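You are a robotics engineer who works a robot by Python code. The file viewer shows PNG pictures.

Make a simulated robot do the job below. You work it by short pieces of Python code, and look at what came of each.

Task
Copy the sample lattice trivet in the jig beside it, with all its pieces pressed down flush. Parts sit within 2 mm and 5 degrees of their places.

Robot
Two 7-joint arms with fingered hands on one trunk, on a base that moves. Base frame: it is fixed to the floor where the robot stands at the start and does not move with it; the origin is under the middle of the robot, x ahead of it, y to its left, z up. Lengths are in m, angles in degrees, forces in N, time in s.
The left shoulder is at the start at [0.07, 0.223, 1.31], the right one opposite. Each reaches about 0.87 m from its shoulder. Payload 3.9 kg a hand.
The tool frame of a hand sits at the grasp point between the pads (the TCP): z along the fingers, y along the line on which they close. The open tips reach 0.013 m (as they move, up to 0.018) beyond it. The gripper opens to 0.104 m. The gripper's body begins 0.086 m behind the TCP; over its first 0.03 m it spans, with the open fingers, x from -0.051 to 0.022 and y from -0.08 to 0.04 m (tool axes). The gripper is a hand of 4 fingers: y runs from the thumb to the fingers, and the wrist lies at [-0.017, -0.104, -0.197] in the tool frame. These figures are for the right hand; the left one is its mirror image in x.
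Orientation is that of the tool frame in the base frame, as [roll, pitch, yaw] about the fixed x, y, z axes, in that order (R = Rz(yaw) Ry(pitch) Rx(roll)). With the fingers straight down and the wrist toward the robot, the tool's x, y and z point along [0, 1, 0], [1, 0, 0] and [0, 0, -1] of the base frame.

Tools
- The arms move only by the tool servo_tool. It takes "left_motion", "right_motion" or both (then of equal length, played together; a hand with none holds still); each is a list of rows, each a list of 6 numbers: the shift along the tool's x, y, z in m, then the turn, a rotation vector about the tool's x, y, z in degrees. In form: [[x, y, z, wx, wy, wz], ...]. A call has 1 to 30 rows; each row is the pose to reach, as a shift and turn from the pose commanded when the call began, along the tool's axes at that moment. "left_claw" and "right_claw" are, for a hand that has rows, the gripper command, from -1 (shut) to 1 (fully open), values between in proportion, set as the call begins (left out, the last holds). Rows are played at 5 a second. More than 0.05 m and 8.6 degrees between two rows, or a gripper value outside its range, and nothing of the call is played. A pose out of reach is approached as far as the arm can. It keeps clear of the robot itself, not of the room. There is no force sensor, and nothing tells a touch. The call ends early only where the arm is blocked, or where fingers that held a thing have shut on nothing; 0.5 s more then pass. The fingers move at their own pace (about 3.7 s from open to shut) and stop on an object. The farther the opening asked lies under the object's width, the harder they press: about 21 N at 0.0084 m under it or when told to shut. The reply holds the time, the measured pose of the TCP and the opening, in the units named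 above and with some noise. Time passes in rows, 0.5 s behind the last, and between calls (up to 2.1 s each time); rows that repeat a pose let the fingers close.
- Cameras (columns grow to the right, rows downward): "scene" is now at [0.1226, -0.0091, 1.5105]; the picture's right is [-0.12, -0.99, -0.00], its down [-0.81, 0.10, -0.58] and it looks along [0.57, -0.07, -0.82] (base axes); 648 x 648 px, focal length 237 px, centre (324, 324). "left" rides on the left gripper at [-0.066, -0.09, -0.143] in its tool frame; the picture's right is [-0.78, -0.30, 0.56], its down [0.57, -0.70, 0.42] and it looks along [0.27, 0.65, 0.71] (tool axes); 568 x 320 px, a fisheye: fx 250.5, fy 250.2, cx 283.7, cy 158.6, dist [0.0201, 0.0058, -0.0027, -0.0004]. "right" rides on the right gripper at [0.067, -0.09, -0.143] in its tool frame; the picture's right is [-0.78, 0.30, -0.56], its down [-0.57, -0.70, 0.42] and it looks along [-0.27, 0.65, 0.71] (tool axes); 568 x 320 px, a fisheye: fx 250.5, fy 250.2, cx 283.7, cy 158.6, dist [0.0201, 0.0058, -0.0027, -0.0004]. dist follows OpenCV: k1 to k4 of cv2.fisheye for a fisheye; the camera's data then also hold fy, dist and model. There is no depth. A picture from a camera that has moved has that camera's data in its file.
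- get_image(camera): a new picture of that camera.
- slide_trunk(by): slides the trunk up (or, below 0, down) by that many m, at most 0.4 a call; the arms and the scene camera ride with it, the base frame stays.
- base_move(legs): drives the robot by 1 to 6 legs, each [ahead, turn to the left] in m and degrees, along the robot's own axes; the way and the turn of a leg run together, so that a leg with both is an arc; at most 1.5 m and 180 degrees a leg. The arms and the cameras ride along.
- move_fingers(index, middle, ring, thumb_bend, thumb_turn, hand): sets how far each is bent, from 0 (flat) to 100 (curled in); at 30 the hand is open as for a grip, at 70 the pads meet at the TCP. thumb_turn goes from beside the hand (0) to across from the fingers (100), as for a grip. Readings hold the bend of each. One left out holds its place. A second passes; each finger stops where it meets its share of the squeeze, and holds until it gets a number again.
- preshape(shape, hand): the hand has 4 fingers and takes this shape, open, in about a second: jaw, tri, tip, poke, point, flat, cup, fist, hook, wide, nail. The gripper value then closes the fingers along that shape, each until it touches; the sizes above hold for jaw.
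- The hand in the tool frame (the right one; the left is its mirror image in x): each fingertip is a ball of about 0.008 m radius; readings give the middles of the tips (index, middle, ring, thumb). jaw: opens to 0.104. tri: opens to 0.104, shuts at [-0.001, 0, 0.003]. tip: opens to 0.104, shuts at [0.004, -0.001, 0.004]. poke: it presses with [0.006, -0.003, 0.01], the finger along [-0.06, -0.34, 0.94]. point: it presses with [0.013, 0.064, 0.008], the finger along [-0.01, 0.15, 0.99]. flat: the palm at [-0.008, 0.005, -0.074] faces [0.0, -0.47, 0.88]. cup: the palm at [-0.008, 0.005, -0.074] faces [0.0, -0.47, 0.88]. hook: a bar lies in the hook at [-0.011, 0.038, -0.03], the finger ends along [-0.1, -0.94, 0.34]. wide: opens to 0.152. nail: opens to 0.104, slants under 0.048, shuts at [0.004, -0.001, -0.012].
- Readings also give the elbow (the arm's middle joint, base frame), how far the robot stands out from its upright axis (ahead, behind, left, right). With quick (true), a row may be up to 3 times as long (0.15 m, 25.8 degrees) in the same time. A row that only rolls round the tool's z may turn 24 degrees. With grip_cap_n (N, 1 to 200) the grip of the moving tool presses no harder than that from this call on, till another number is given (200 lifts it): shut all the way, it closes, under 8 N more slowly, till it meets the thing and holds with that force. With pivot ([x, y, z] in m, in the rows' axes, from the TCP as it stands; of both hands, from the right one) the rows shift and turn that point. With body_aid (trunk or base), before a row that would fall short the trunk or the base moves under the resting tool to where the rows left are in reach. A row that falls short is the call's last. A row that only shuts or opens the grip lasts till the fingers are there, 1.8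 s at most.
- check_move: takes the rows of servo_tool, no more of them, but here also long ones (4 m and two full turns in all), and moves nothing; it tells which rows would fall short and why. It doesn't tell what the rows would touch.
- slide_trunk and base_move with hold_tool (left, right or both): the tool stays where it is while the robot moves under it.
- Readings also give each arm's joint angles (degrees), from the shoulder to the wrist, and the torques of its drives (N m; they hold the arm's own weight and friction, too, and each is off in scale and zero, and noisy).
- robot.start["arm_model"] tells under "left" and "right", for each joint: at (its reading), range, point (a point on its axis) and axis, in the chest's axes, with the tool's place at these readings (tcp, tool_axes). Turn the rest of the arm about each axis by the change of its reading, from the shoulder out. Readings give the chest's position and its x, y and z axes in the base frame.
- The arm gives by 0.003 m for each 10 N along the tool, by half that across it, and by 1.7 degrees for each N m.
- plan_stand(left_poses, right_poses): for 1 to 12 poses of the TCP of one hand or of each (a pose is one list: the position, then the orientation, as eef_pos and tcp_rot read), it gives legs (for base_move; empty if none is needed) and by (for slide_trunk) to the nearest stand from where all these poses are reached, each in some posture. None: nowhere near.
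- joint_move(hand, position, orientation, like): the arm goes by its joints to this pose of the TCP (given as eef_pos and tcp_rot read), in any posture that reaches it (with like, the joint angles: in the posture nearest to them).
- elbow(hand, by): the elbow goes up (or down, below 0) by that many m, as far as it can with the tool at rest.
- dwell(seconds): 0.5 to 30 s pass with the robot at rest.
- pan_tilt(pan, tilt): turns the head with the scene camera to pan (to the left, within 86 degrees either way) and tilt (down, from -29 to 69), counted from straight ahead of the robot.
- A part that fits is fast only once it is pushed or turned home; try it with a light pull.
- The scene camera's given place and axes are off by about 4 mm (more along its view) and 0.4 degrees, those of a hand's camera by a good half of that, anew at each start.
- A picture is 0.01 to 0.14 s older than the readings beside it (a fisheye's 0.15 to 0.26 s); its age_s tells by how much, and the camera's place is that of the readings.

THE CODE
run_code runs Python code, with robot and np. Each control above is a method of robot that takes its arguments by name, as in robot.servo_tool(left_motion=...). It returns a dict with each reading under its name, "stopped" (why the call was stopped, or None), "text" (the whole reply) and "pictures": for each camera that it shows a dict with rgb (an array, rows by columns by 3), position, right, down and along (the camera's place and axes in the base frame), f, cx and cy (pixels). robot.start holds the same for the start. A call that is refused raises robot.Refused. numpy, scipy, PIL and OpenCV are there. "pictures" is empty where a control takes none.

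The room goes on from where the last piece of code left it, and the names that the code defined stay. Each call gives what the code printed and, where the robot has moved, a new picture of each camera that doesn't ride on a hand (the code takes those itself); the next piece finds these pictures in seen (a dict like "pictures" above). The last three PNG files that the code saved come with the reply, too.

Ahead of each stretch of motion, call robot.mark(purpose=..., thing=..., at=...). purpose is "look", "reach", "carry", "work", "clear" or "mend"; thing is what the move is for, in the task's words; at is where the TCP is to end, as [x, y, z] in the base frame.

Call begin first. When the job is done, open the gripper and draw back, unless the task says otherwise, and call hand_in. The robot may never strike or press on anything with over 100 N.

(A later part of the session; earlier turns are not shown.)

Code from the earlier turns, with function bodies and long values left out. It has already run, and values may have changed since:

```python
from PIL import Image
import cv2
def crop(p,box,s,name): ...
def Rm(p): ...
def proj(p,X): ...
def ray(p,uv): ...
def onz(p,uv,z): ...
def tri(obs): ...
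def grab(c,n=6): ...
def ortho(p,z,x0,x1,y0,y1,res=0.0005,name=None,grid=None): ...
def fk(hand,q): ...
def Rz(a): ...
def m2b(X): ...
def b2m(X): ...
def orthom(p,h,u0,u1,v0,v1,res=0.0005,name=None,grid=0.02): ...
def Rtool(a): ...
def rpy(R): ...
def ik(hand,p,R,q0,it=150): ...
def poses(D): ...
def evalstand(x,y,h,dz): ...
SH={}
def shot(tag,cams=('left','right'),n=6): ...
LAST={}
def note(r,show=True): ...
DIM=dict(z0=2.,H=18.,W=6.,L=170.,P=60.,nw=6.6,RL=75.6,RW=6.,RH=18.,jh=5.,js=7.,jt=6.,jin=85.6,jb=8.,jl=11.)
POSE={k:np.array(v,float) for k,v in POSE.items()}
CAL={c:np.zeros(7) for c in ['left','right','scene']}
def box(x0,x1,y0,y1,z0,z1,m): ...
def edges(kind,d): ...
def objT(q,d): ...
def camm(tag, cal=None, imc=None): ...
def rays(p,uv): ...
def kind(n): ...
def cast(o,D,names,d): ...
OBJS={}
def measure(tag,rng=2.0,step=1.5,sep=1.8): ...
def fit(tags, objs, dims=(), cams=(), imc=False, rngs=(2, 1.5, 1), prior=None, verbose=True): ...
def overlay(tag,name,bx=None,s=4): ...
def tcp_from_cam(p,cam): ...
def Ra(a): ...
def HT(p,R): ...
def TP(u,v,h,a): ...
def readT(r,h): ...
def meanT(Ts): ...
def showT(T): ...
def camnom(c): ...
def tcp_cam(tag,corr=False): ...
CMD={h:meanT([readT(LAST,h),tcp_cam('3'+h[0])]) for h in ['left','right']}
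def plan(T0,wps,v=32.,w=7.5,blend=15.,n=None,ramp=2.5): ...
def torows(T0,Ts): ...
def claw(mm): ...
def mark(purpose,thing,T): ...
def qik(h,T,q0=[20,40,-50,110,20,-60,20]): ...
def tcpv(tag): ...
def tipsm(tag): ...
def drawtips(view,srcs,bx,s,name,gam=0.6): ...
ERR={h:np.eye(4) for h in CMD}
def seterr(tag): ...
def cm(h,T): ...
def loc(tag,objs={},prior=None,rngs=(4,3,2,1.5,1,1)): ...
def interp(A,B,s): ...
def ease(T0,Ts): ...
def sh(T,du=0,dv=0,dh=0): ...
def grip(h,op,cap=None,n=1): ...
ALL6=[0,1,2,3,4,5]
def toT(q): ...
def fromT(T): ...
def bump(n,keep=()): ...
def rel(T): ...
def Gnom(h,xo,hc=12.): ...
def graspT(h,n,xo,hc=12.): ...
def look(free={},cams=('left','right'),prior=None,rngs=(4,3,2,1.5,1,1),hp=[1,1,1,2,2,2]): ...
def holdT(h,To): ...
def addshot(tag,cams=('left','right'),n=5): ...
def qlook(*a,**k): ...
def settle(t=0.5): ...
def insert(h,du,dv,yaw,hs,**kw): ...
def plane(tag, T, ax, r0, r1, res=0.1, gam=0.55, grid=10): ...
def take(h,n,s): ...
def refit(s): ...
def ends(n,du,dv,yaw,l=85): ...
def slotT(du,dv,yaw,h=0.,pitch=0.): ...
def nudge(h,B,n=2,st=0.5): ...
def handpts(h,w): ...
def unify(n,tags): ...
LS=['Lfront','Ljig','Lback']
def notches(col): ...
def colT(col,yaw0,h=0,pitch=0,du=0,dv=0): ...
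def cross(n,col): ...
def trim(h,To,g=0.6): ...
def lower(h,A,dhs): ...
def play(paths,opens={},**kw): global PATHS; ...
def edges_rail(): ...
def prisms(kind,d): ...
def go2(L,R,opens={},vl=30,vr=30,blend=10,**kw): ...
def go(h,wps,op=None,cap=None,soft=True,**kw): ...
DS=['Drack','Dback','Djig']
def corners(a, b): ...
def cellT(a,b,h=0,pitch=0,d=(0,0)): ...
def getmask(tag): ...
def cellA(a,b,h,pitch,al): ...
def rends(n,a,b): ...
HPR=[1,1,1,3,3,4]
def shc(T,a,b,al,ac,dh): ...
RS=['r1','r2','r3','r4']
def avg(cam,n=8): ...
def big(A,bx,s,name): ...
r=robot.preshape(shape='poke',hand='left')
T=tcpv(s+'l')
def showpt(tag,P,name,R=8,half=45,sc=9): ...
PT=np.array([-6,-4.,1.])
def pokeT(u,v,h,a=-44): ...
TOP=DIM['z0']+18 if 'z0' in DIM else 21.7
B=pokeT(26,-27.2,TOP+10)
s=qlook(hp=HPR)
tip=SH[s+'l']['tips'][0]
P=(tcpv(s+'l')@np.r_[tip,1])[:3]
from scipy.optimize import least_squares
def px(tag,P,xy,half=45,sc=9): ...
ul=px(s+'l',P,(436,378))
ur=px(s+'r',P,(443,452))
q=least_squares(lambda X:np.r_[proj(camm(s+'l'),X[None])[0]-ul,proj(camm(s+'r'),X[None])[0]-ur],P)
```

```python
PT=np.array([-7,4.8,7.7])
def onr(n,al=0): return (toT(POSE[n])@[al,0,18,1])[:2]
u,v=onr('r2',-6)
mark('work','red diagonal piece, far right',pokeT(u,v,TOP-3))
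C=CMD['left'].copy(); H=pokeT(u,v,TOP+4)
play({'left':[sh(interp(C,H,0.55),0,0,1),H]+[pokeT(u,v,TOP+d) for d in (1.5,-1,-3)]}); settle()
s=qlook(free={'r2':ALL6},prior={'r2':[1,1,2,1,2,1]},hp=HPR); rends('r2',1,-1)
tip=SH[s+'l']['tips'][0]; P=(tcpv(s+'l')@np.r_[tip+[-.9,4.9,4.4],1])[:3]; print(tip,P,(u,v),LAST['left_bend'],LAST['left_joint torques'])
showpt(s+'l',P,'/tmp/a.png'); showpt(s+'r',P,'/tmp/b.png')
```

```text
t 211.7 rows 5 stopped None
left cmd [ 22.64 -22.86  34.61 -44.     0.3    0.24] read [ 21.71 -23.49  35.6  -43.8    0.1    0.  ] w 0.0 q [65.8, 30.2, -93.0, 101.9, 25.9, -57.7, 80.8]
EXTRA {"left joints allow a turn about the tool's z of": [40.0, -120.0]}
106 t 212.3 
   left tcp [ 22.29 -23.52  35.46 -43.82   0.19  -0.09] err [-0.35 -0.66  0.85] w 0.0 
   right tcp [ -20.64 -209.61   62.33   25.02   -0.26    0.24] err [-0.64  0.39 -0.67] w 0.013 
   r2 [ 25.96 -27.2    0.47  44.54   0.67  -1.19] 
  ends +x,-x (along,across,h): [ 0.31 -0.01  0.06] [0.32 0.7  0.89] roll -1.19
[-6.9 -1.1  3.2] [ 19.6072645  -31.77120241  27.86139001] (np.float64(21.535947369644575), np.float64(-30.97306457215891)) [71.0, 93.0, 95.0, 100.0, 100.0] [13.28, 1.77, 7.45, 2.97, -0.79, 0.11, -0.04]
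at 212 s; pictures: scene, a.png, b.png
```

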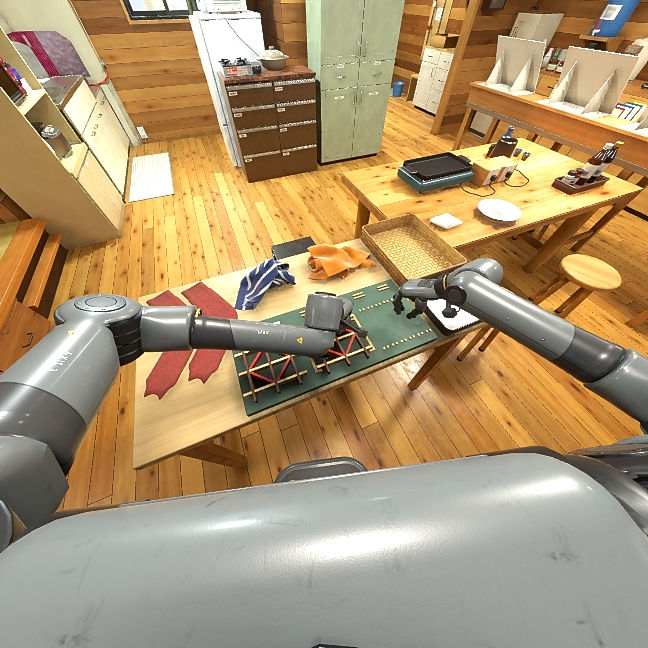

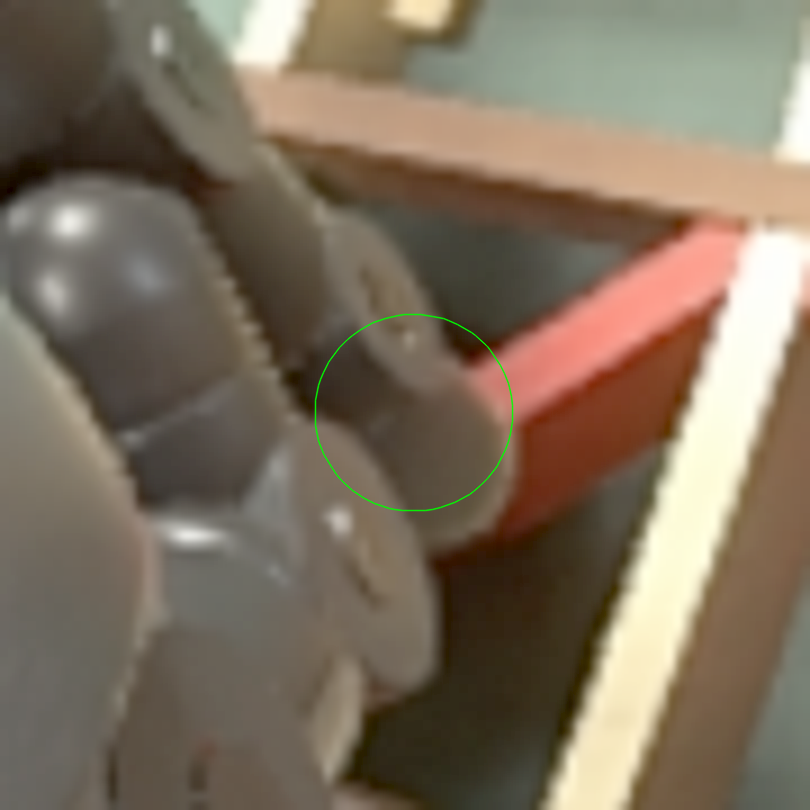

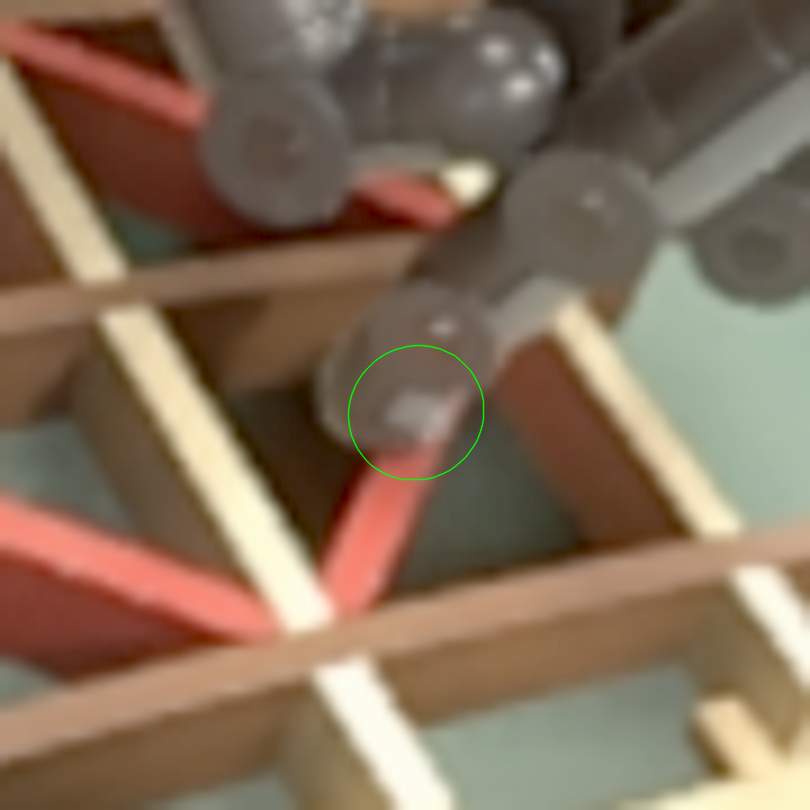

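```python
PT=np.array([-7,3.2,7.7]); ERR['left'][:3,3]=[0,-0.2,-0.4]
def hop(n,name):
    C=CMD['left'].copy(); u,v=onr(n); B=pokeT(u,v,TOP-3)
    Ts=[sh(interp(C,B,x),0,0,dz) for x,dz in [(0,5),(0.05,11),(0.3,14),(0.68,14),(0.94,11),(1,7),(1,3.5),(1,1),(1,0)]]
    txt=robot.check_move(left_motion=torows(C,Ts))['text']; assert txt.startswith('every row'),txt
    mark('work',name,B); play({'left':Ts})
    E=ERR['left'].copy()
    s=qlook(free={n:ALL6},prior={n:[1,1,2,1,2,1]},hp=HPR); ERR['left']=E
    tip=SH[s+'l']['tips'][0]; P=(tcpv(s+'l')@np.r_[tip+[-.9,4.9,4.4],1])[:3]; print(tip,P,(u,v),LAST['left_bend'],LAST['left_joint torques'])
    return s
s=hop('r4','red diagonal piece, near right'); rends('r4',-1,-1); overlay(s+'r','/tmp/a.png')
s=hop('r1','red diagonal piece, near left'); rends('r1',-1,1); overlay(s+'r','/tmp/b.png')
s=hop('r3','red diagonal piece, far left'); rends('r3',1,1); overlay(s+'r','/tmp/c.png')
```

```text
t 214.3 rows 9 stopped None
left cmd [-31.33 -20.04  34.78 -44.19   0.11   0.32] read [-32.5  -21.17  35.7  -44.2    0.2    0.4 ] w 0.0 q [64.3, 29.0, -94.7, 108.6, 21.6, -64.3, 85.4]
EXTRA {"left joints allow a turn about the tool's z of": [60.0, -110.0]}
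107 t 214.3 
   left tcp [-31.9  -20.85  36.46 -44.25   0.33   0.44] err [-0.58 -0.81  1.68] w 0.0 
   right tcp [ -20.62 -209.74   62.28   25.01   -0.27    0.22] err [-0.62  0.26 -0.72] w 0.013 
   r4 [-34.01 -27.56   0.06 134.75  -0.05  -0.12] 
[-7.4  0.3  3.3] [-33.96300862 -30.35000964  28.66382384] (np.float64(-33.88666193806312), np.float64(-27.49915366557153)) [71.0, 93.0, 95.0, 100.0, 100.0] [11.91, 1.46, 7.28, 3.24, -0.79, 0.04, -0.07]
  ends +x,-x (along,across,h): [ 0.16 -0.27  0.09] [0.16 0.15 0.02] roll -0.12
t 216.3 rows 9 stopped None
left cmd [-31.91  40.06  34.78 -44.19   0.11   0.32] read [-33.55  39.74  36.1  -44.2    0.1    0.4 ] w 0.0 q [62.1, 40.1, -96.9, 118.7, 16.9, -63.2, 86.6]
EXTRA {"left joints allow a turn about the tool's z of": [180.0, -100.0]}
108 t 216.3 
   left tcp [-32.19  39.4   36.37 -44.23   0.25   0.36] err [-0.28 -0.67  1.59] w 0.0 
   right tcp [ -20.55 -209.67   62.22   25.02   -0.28    0.26] err [-0.55  0.33 -0.78] w 0.013 
   r1 [-34.6   32.39  -0.01  44.71   0.47   0.02] 
[-7.4  0.3  3.3] [-34.24367735  29.87899515  28.59528828] (np.float64(-34.46723348140236), np.float64(32.604515389374676)) [71.0, 93.0, 95.0, 100.0, 100.0] [11.5, 1.82, 6.96, 3.61, -0.98, 0.17, -0.04]
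  ends +x,-x (along,across,h): [-0.42  0.12 -0.3 ] [-0.41  0.7   0.29] roll 0.02
t 218.3 rows 9 stopped None
left cmd [ 27.95  40.62  34.78 -44.19   0.11   0.32] read [ 26.32  40.05  34.5  -44.2    0.1    0.4 ] w 0.0 q [63.8, 42.0, -94.9, 111.8, 22.0, -55.4, 81.1]
EXTRA {"left joints allow a turn about the tool's z of": [50.0, -110.0]}
109 t 218.3 
   left tcp [ 27.62  40.48  36.   -44.26   0.28   0.36] err [-0.33 -0.15  1.22] w 0.0 
   right tcp [ -20.68 -209.61   62.21   25.01   -0.32    0.25] err [-0.68  0.39 -0.79] w 0.013 
   r3 [ 25.53  33.12  -0.1  134.64   0.07  -0.16] 
[-7.4  0.3  3.3] [25.56106854 30.96474391 28.22269009] (np.float64(25.38896523523688), np.float64(33.16572158755245)) [71.0, 93.0, 95.0, 100.0, 100.0] [12.16, 2.53, 6.8, 3.56, -0.67, 0.02, 0.01]
  ends +x,-x (along,across,h): [ 0.76 -0.35 -0.15] [ 0.76 -0.08 -0.06] roll -0.16
at 218 s; pictures: scene, a.png, b.png, c.png
```

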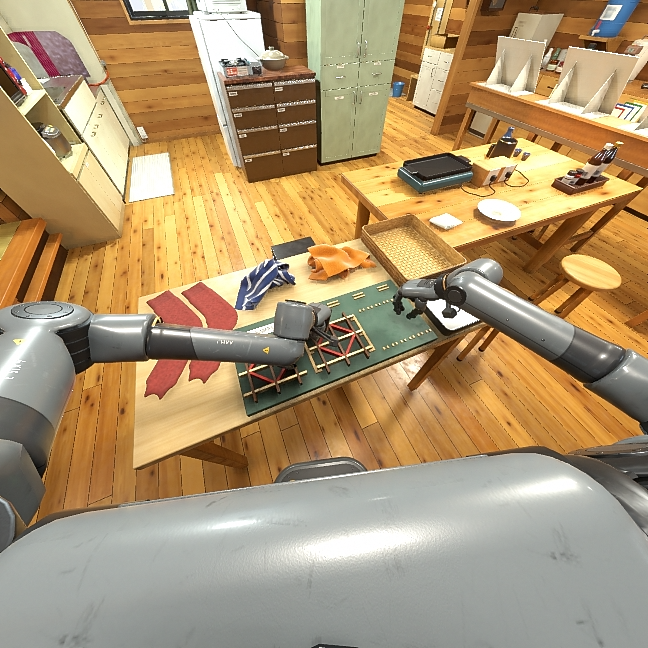

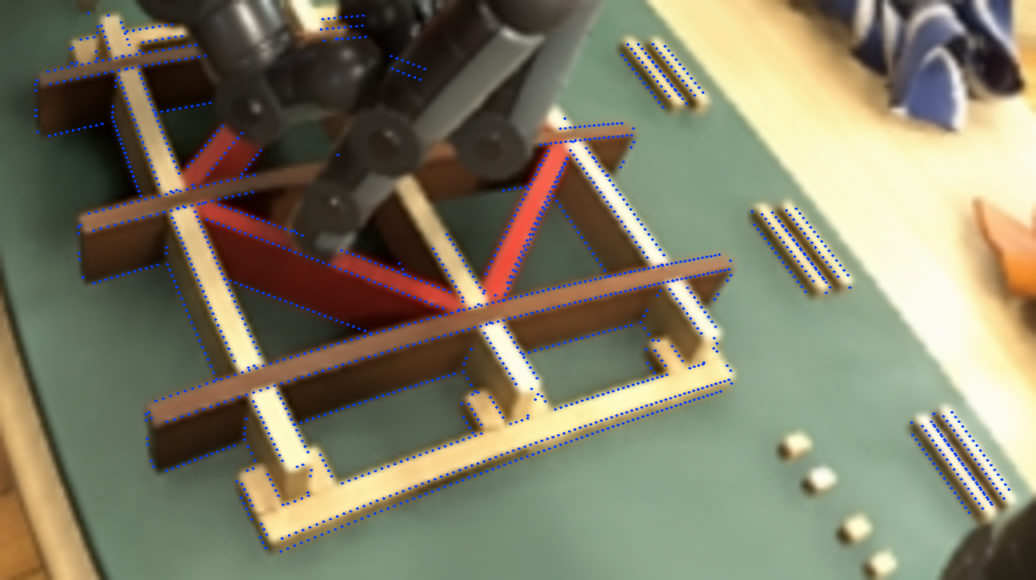

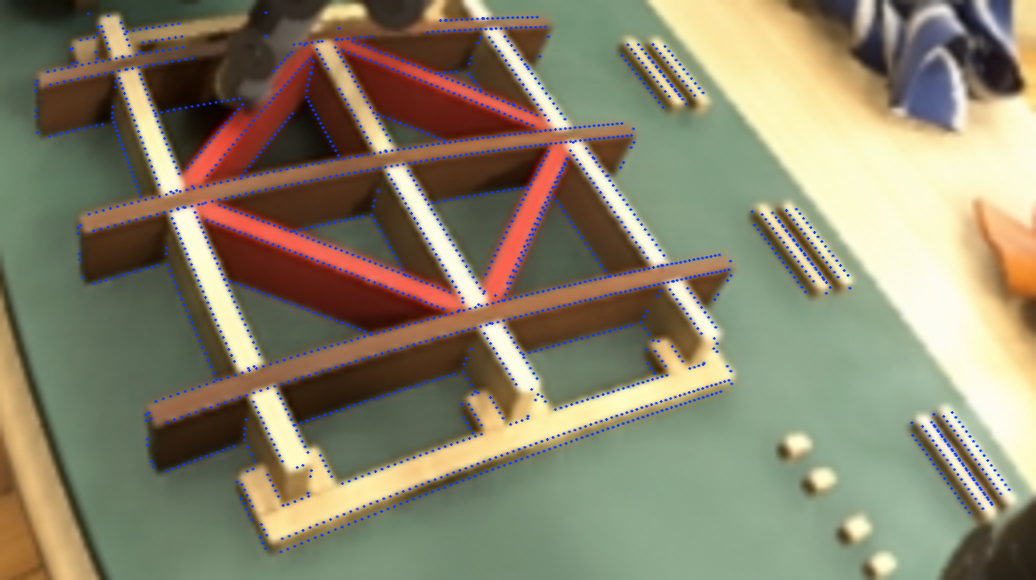

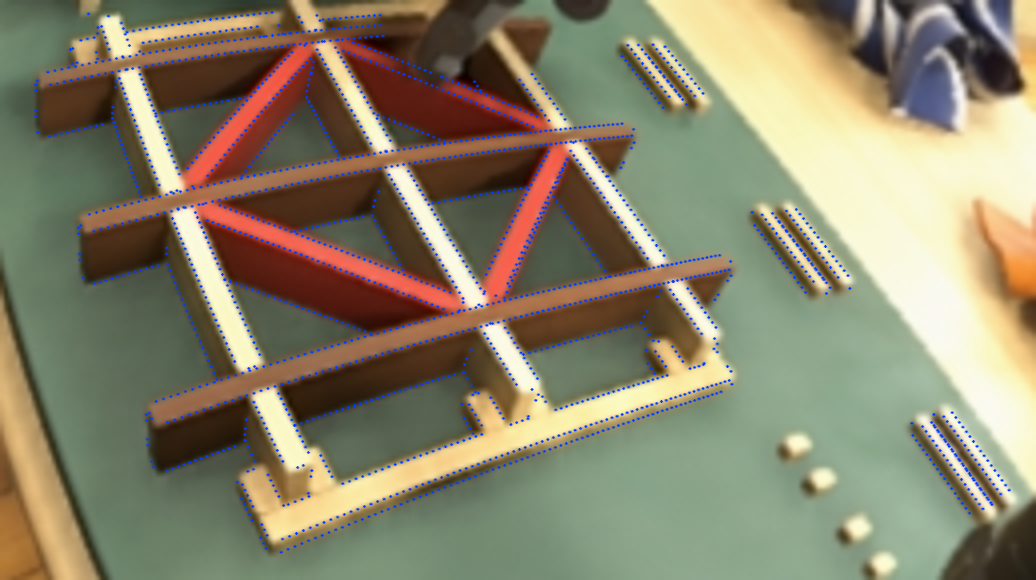

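```python
POSE['r2']=fromT(cellT(1,-1))
s=qlook(free={n:ALL6 for n in list(DS)+RS},prior={n:[1,1,2,1,2,1] for n in list(DS)+RS},hp=HPR)
tags=['103l','107l','108l','109l',s+'l','107r','108r',s+'r']
_=fit(tags,{n:ALL6 for n in list(DS)+RS},imc=3,rngs=(1.5,1,1),prior={n:[1,1,2,1,2,1] for n in list(DS)+RS})
for n,c in {'r1':(-1,1),'r2':(1,-1),'r3':(1,1),'r4':(-1,-1)}.items(): rends(n,*c)
print({t:OBJS[t] for t in tags[:2]})
AL=avg('left'); big(AL,(250,80,500,320),5,'/tmp/a.png'); overlay(s+'l','/tmp/b.png')
print(robot.start['left_eef_pos'],robot.start['left_tcp_rot'],robot.start['right_eef_pos'],robot.start['right_tcp_rot'])
```

```text
110 t 218.3 
   left tcp [ 27.65  40.63  35.82 -44.32   0.2    0.25] err [-0.3   0.01  1.04] w 0.0 
   right tcp [ -20.69 -209.7    62.42   25.02   -0.27    0.26] err [-0.69  0.3  -0.58] w 0.013 
   Drack [ -4.38 -57.55  -0.04 180.14  -0.13  -0.14] 
   Dback [-4.15  2.79 -0.08  0.11  0.02  0.2 ] 
   Djig [-4.48 62.52  0.16  0.07  0.17  0.31] 
   r1 [-34.7   32.67   0.15  44.96   0.23   0.2 ] 
   r2 [ 25.75 -27.42  -0.09  44.98   0.06  -0.3 ] 
   r3 [ 25.51  33.28  -0.11 134.61   0.08  -0.31] 
   r4 [-33.96 -27.48   0.09 134.94  -0.19  -0.04] 
{'103l': (1606, 0.11), '107l': (1238, 0.12), '108l': (1609, 0.14), '109l': (2522, 0.16), '110l': (2488, 0.12), '107r': (1331, 0.11), '108r': (1735, 0.1), '110r': (1771, 0.09)}
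Drack [ -4.38 -57.55  -0.04 180.14  -0.13  -0.12] sd [0.17 0.15 0.09 0.07 0.1  0.45]
Dback [-4.15  2.8  -0.09  0.11  0.03  0.21] sd [0.22 0.15 0.12 0.06 0.13 0.46]
Djig [-4.51 62.54  0.15  0.08  0.18  0.35] sd [0.44 0.32 0.29 0.23 0.33 0.86]
r1 [-34.69  32.72   0.15  44.97   0.19   0.28] sd [0.32 0.32 0.21 0.16 0.49 0.52]
r2 [ 25.67 -27.4    0.04  44.8    0.26  -0.45] sd [0.45 0.43 0.24 0.4  0.52 0.71]
r3 [ 25.53  33.34  -0.11 134.61   0.07  -0.46] sd [0.49 0.5  0.41 0.8  0.73 0.89]
r4 [-33.98 -27.47   0.09 134.94  -0.19  -0.  ] sd [0.72 0.72 0.14 0.15 0.33 0.77]
  ends +x,-x (along,across,h): [-0.36  0.61  0.03] [-0.36  0.58  0.27] roll 0.28
  ends +x,-x (along,across,h): [-0.25 -0.14 -0.12] [-0.25  0.53  0.21] roll -0.45
  ends +x,-x (along,across,h): [ 0.75 -0.55 -0.16] [ 0.75  0.13 -0.07] roll -0.46
  ends +x,-x (along,across,h): [0.03 0.04 0.21] [ 0.03  0.03 -0.03] roll -0.0
{'103l': ['sample', 'jig', 'Ljig', 'Djig@252', 'Lfront', 'Lback', 'Dback@251', 'Drack@250', 'r1@248', 'r2@246', 'r3@249', 'r4@247', 'h1', 'h2', 'h3', 'h4'], '107l': ['sample', 'jig', 'Ljig', 'Djig@252', 'Lfront', 'Lback', 'Dback@251', 'Drack@250', 'r1@248', 'r2@254', 'r3@249', 'r4@256', 'h1', 'h2', 'h3', 'h4']}
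[0.4286, 0.0862, 1.04] [180.0, 0.0, 90.1] [0.4369, -0.3169, 1.1095] [179.9, -0.1, 90.1]
at 218 s; pictures: a.png, b.png
```

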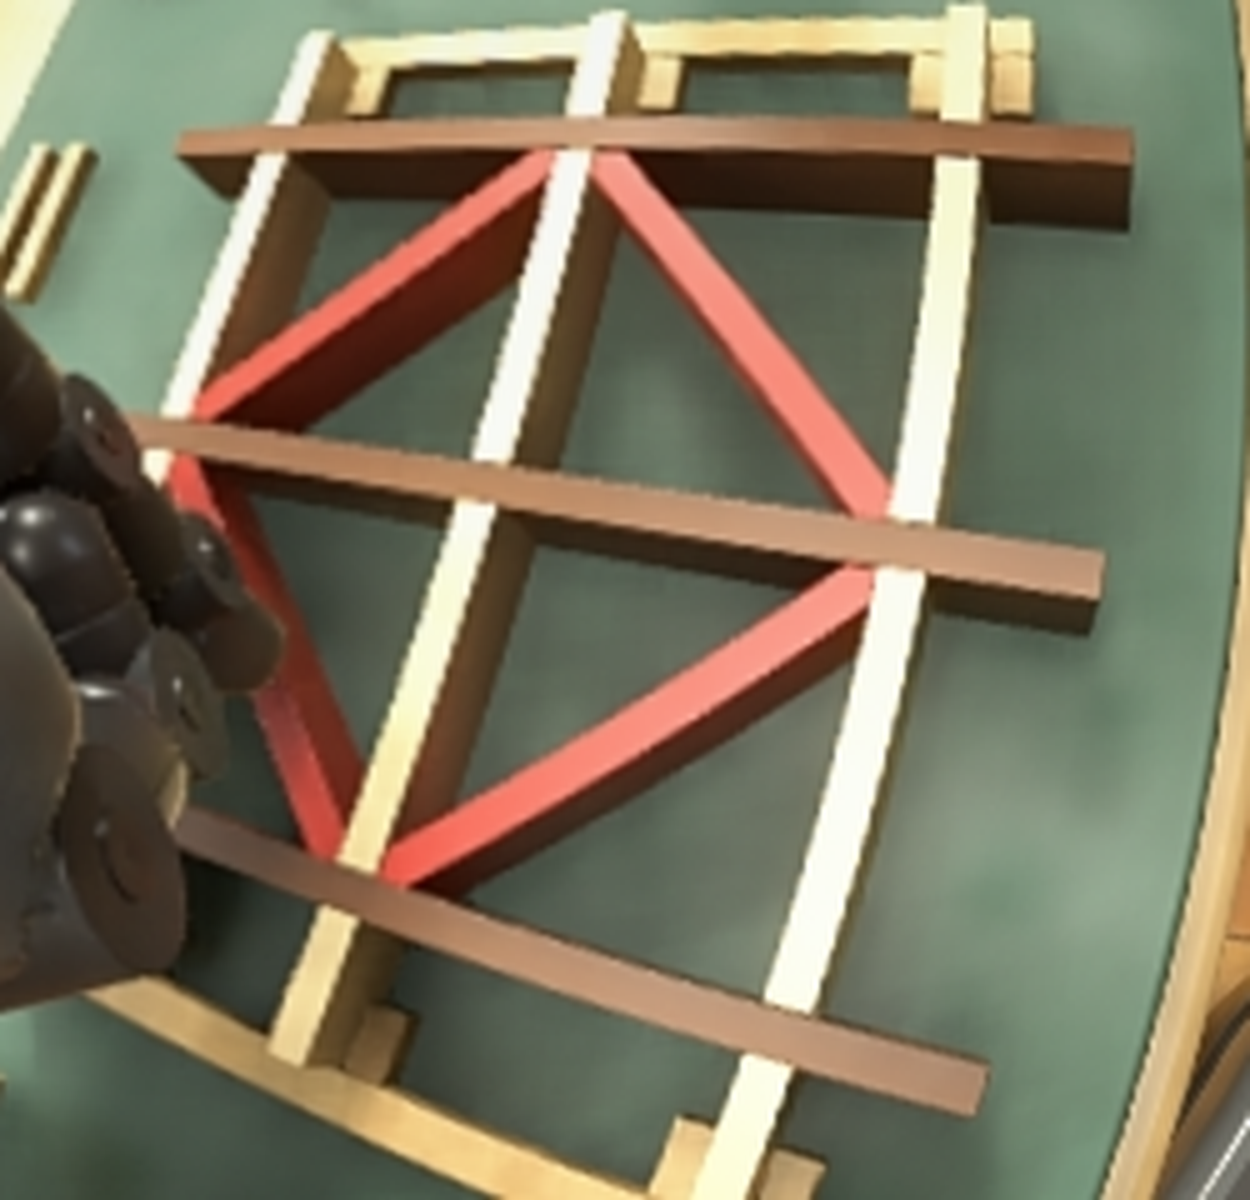

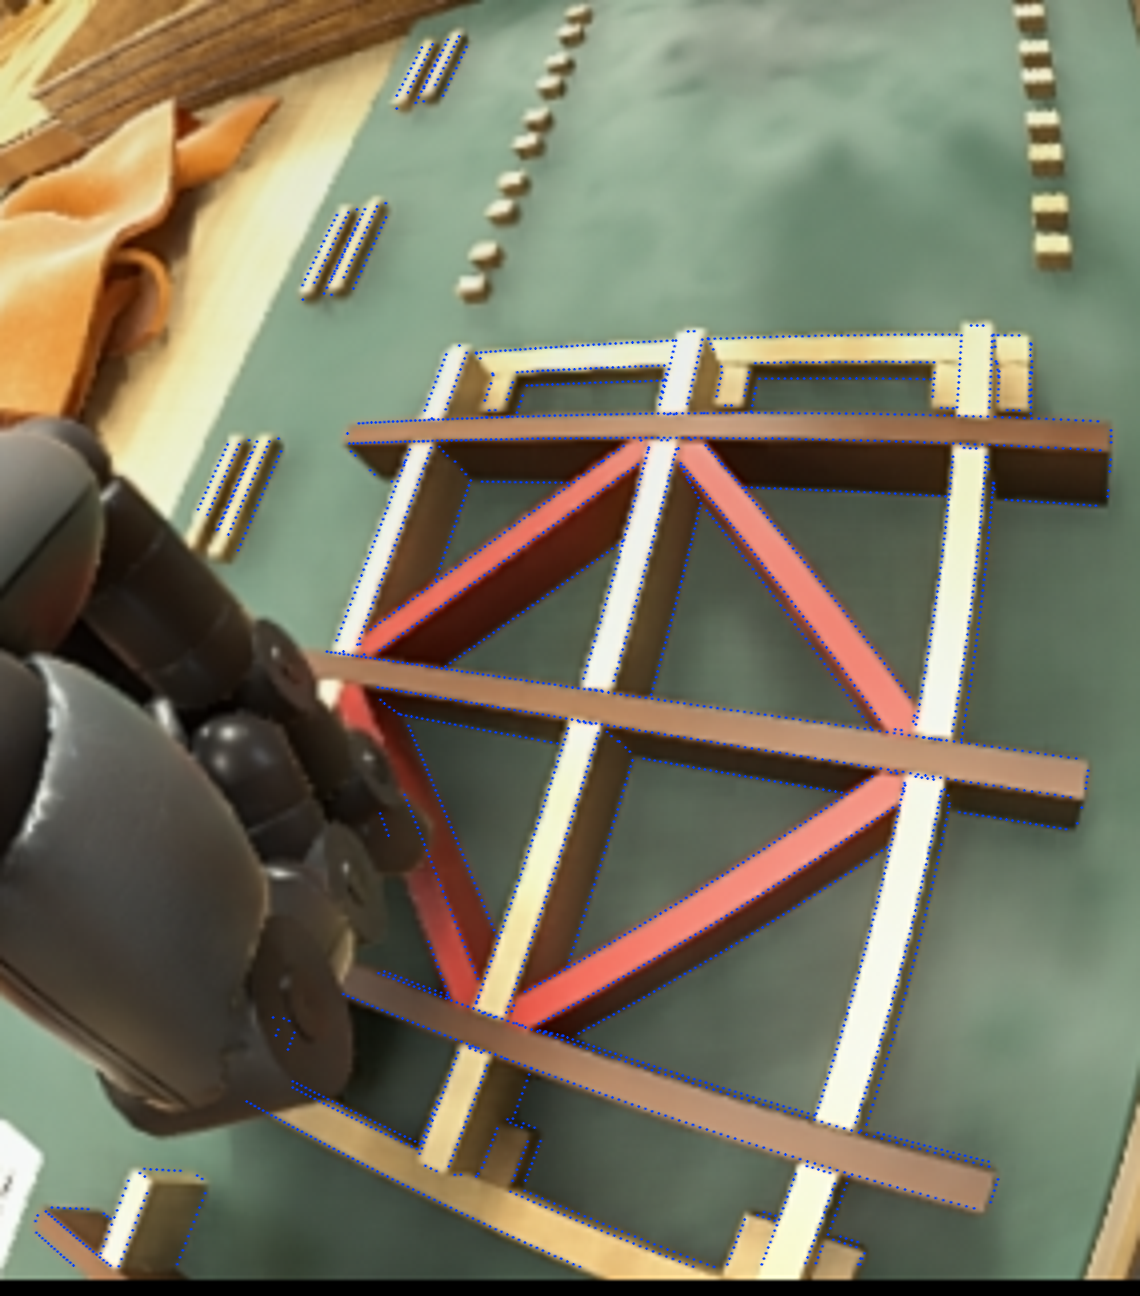

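```python
CL=CMD['left'].copy(); CR=CMD['right'].copy()
EL=TP(20,290,190,-35); ER=TP(-45,-235,190,15)
mark('clear','finished trivet',EL)
go2([sh(CL,0,0,55),EL],[ER],opens={'right':104},vl=32,vr=25,blend=25)
r=robot.preshape(shape='jaw',hand='left'); note(r,False)
print(r['stopped'],r['left_grip_width'],r['right_grip_width'],r['left_bend'],r['right_bend'])
```

```text
Traceback (most recent call last):
  File "code125", line 4, in <module>
    go2([sh(CL,0,0,55),EL],[ER],opens={'right':104},vl=32,vr=25,blend=25)
    ~~~^^^^^^^^^^^^^^^^^^^^^^^^^^^^^^^^^^^^^^^^^^^^^^^^^^^^^^^^^^^^^^^^^^
  File "code86", line 5, in go2
    txt=robot.check_move(**{h+'_motion':torows(CMD[h],P_[h]) for h in P_})['text']; assert txt.startswith('every row'),txt
                                                                                           ~~~~~~~~~~~~~~^^^^^^^^^^^^^
AssertionError: left hand would fall short: row 12, 13 (row 12: the arm would meet the robot's body; short by 0.004 m and 0.0 degrees; another posture of the arm reaches the last pose; with body_aid the robot looks for a place from which the rows are in reach)
left fingertips at the last pose, as now bent (base frame): [[0.576, 0.189, 0.978], [0.578, 0.208, 1.026], [0.581, 0.227, 1.035], [0.573, 0.191, 1.021]]
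right fingertips at the last pose, as now bent (base frame): [[0.671, -0.31, 0.977], [0.68, -0.326, 0.977], [0.671, -0.354, 1.035], [0.648, -0.333, 0.978]]
at 218 s; pictures: scene
```

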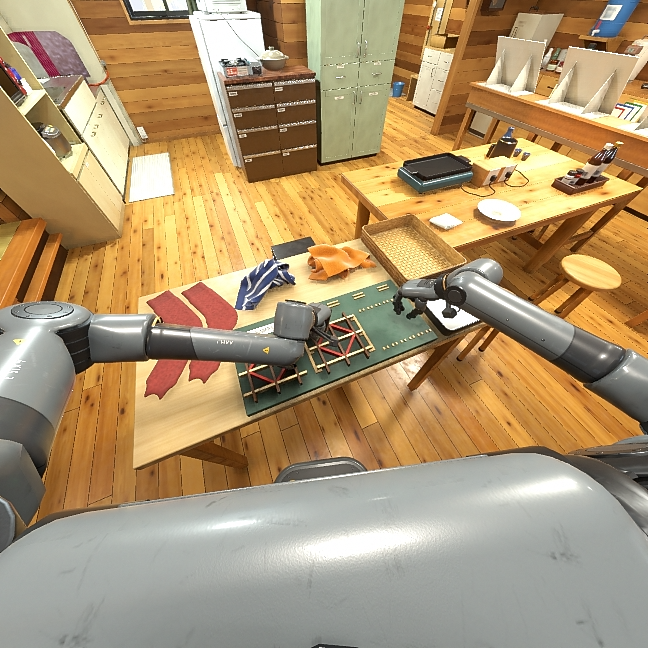

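```python
for e in [(60,240,170,-35),(90,260,170,-35),(40,200,170,-35),(20,180,170,-35),(100,280,180,-30),(70,260,160,-44)]:
    Ts=plan(CL,[sh(CL,0,0,55),TP(*e)],v=32,blend=25)
    print(e,robot.check_move(left_motion=torows(CL,Ts))['text'][:110].replace('\n',' | '))
```

```text
(60, 240, 170, -35) every row is in reach | left fingertips at the last pose, as now bent (base frame): [[0.628, 0.153, 0.959], [0.6
(90, 260, 170, -35) every row is in reach | left fingertips at the last pose, as now bent (base frame): [[0.651, 0.18, 0.958], [0.65
(40, 200, 170, -35) every row is in reach | left fingertips at the last pose, as now bent (base frame): [[0.62, 0.108, 0.958], [0.62
(20, 180, 170, -35) every row is in reach | left fingertips at the last pose, as now bent (base frame): [[0.606, 0.084, 0.958], [0.6
(100, 280, 180, -30) every row is in reach | left fingertips at the last pose, as now bent (base frame): [[0.656, 0.202, 0.968], [0.6
(70, 260, 160, -44) every row is in reach | left fingertips at the last pose, as now bent (base frame): [[0.631, 0.175, 0.948], [0.6
at 218 s; pictures: scene
```

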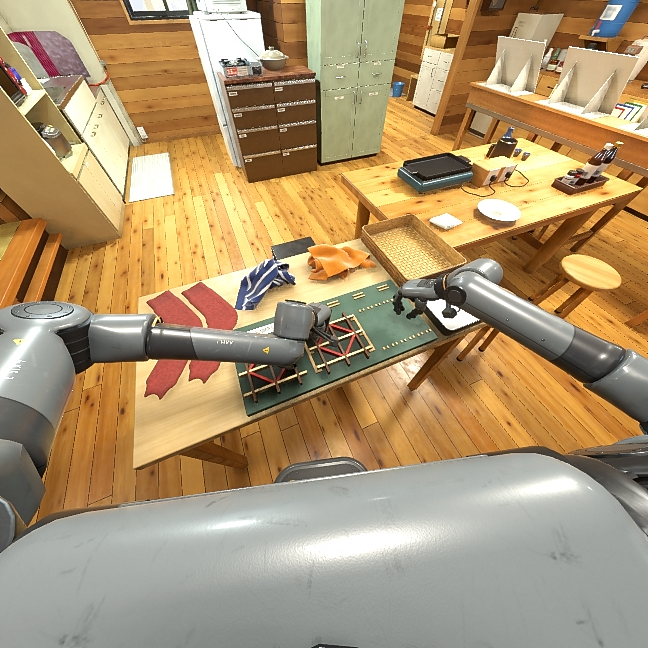

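```python
EL=TP(75,225,165,-35)
mark('clear','finished trivet',EL)
go2([sh(CL,0,0,55),EL],[ER],opens={'right':104},vl=32,vr=25,blend=25)
r=robot.preshape(shape='jaw',hand='left'); note(r,False)
print(r['stopped'],r['left_grip_width'],r['right_grip_width'],r['left_bend'],r['right_bend'])
AS=avg('scene'); big(AS,(220,270,440,430),6,'/tmp/a.png')
AL=avg('left'); big(AL,(0,0,568,320),3,'/tmp/b.png')
Image.fromarray(robot.start['pictures']['scene']['rgb']).crop((130,180,520,420)).resize((1170,720),Image.LANCZOS).save('/tmp/c.png')
```

```text
t 221.1 rows 11 stopped None
left cmd [ 75. 225. 165. -35.   0.   0.] read [ 74.05 225.49 166.6  -35.2    0.     0.2 ] w 0.0 q [67.8, 86.3, -87.1, 139.9, 39.1, -50.1, 71.5]
right cmd [ -45. -235.  190.   15.    0.    0.] read [ -43.85 -233.75  189.2    14.9    -0.5     0.  ] w 0.0956 q [-3.6, 81.6, 0.4, 125.9, 79.0, -55.0, 3.9]
EXTRA {"left joints allow a turn about the tool's z of": [230.0, -100.0], "right joints allow a turn about the tool's z of": [140.0, -190.0]}
None 0.0928 0.0957 [34.0, 33.0, 36.0, 36.0, 98.0] [33.0, 30.0, 95.0, 36.0, 98.0]
at 223 s; pictures: scene, a.png, b.png, c.png
```

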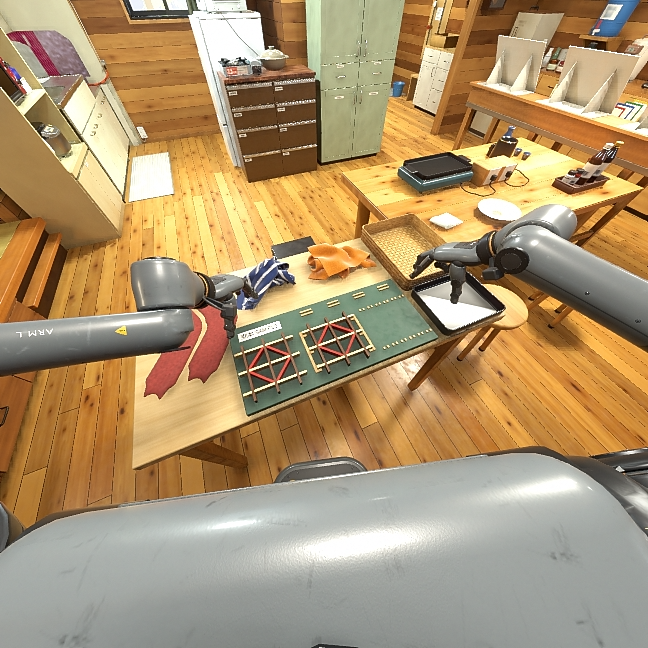

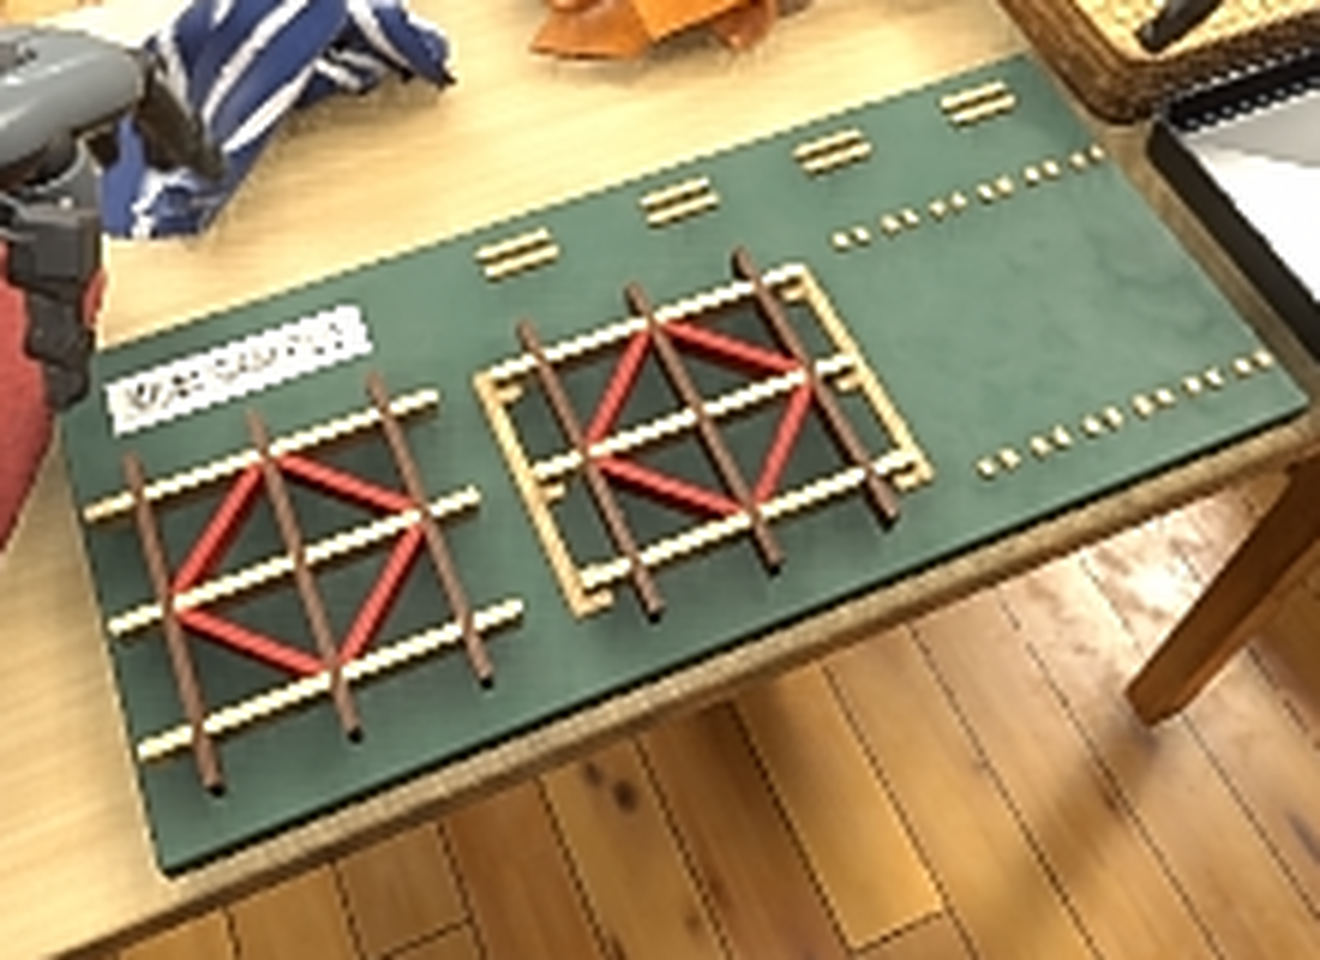

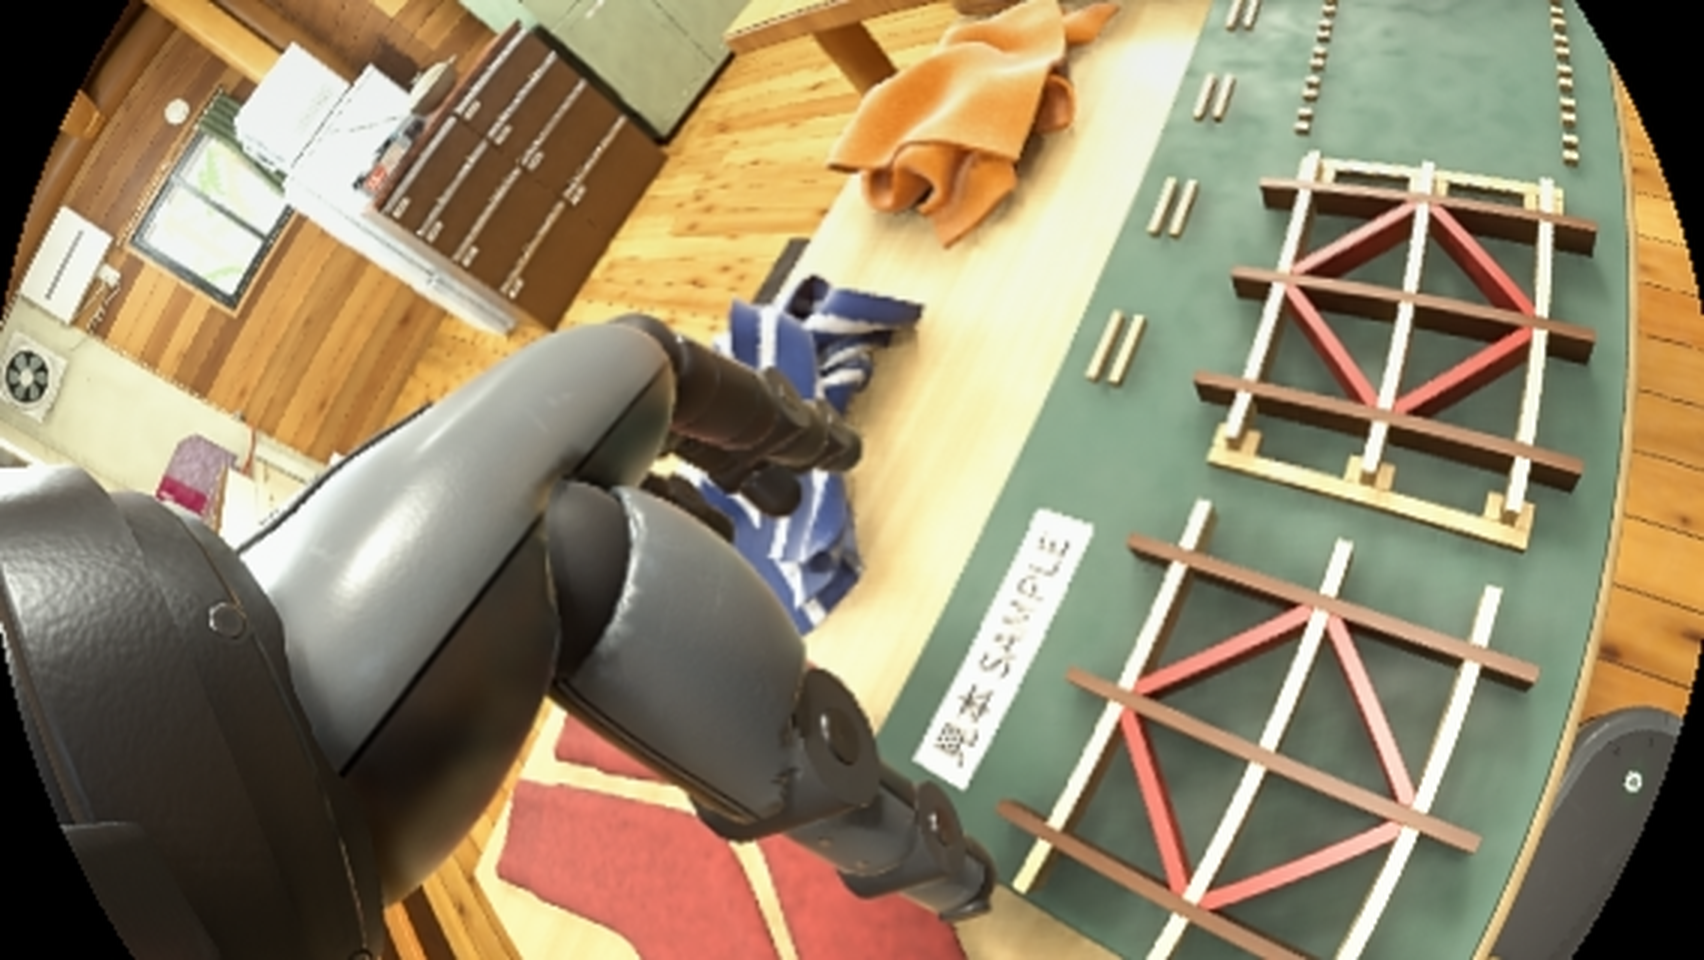

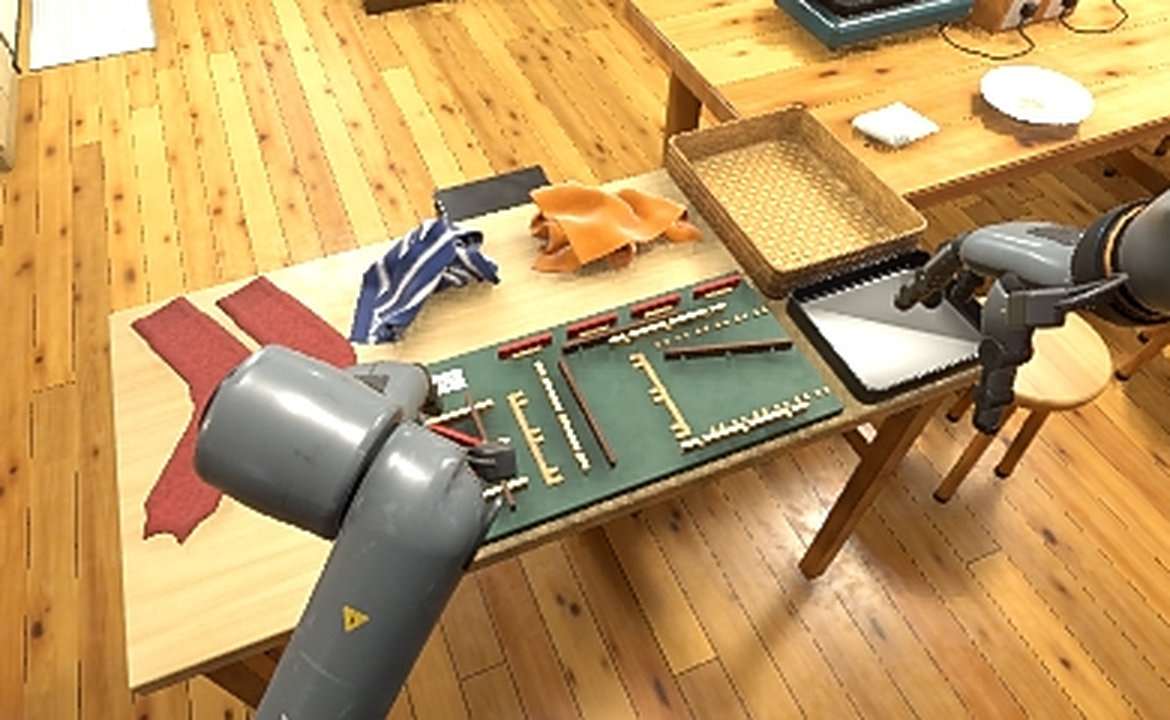

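```python
ALLN=list(LS)+list(DS)+RS
s=qlook(free={n:ALL6 for n in ALLN},prior={n:[1,1,1,1,1,1] for n in ALLN},hp=HPR)
overlay(s+'l','/tmp/a.png',s=5)
```

```text
111 t 222.0 
   left tcp [ 74.42 224.8  164.8  -35.18   0.08   0.06] err [-0.58 -0.2  -0.2 ] w 0.0928 
   right tcp [ -45.36 -234.76  188.12   14.83   -0.4     0.13] err [-0.36  0.24 -1.88] w 0.0957 
   Lfront [-64.21   2.51  -0.07  90.05  -0.17   0.09] 
   Ljig [-4.05  2.63 -0.12 90.03 -0.03 -0.06] 
   Lback [55.98  2.7  -0.07 89.94  0.16 -0.28] 
   Drack [ -4.5  -57.59   0.04 180.21  -0.    -0.1 ] 
   Dback [-4.35  2.76 -0.07  0.12  0.06  0.2 ] 
   Djig [-4.37 62.74 -0.05  0.07 -0.    0.11] 
   r1 [-34.77  32.83   0.18  44.91   0.3    0.16] 
   r2 [ 25.56 -27.29   0.09  44.82   0.26  -0.43] 
   r3 [ 25.48  33.3    0.   135.08  -0.09  -0.47] 
   r4 [-34.12 -27.61   0.11 134.93  -0.13  -0.12]
at 225 s; pictures: a.png
```

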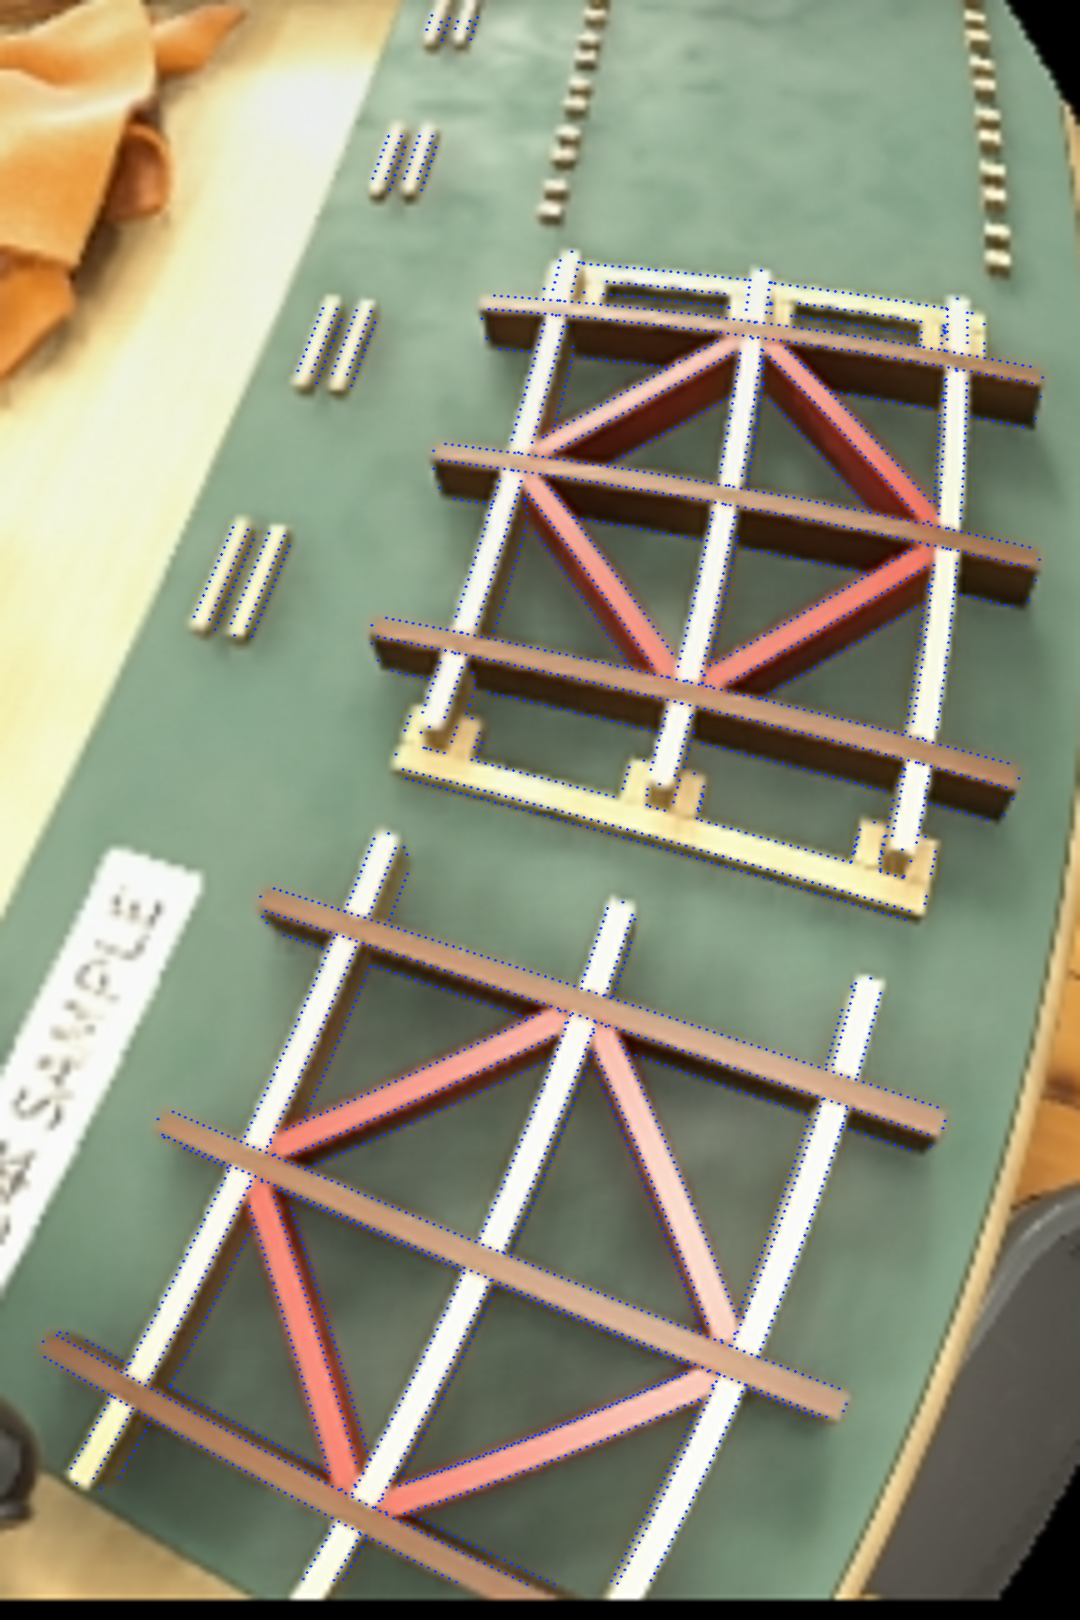

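Request:
hand_in()

```text
Handed in.
```

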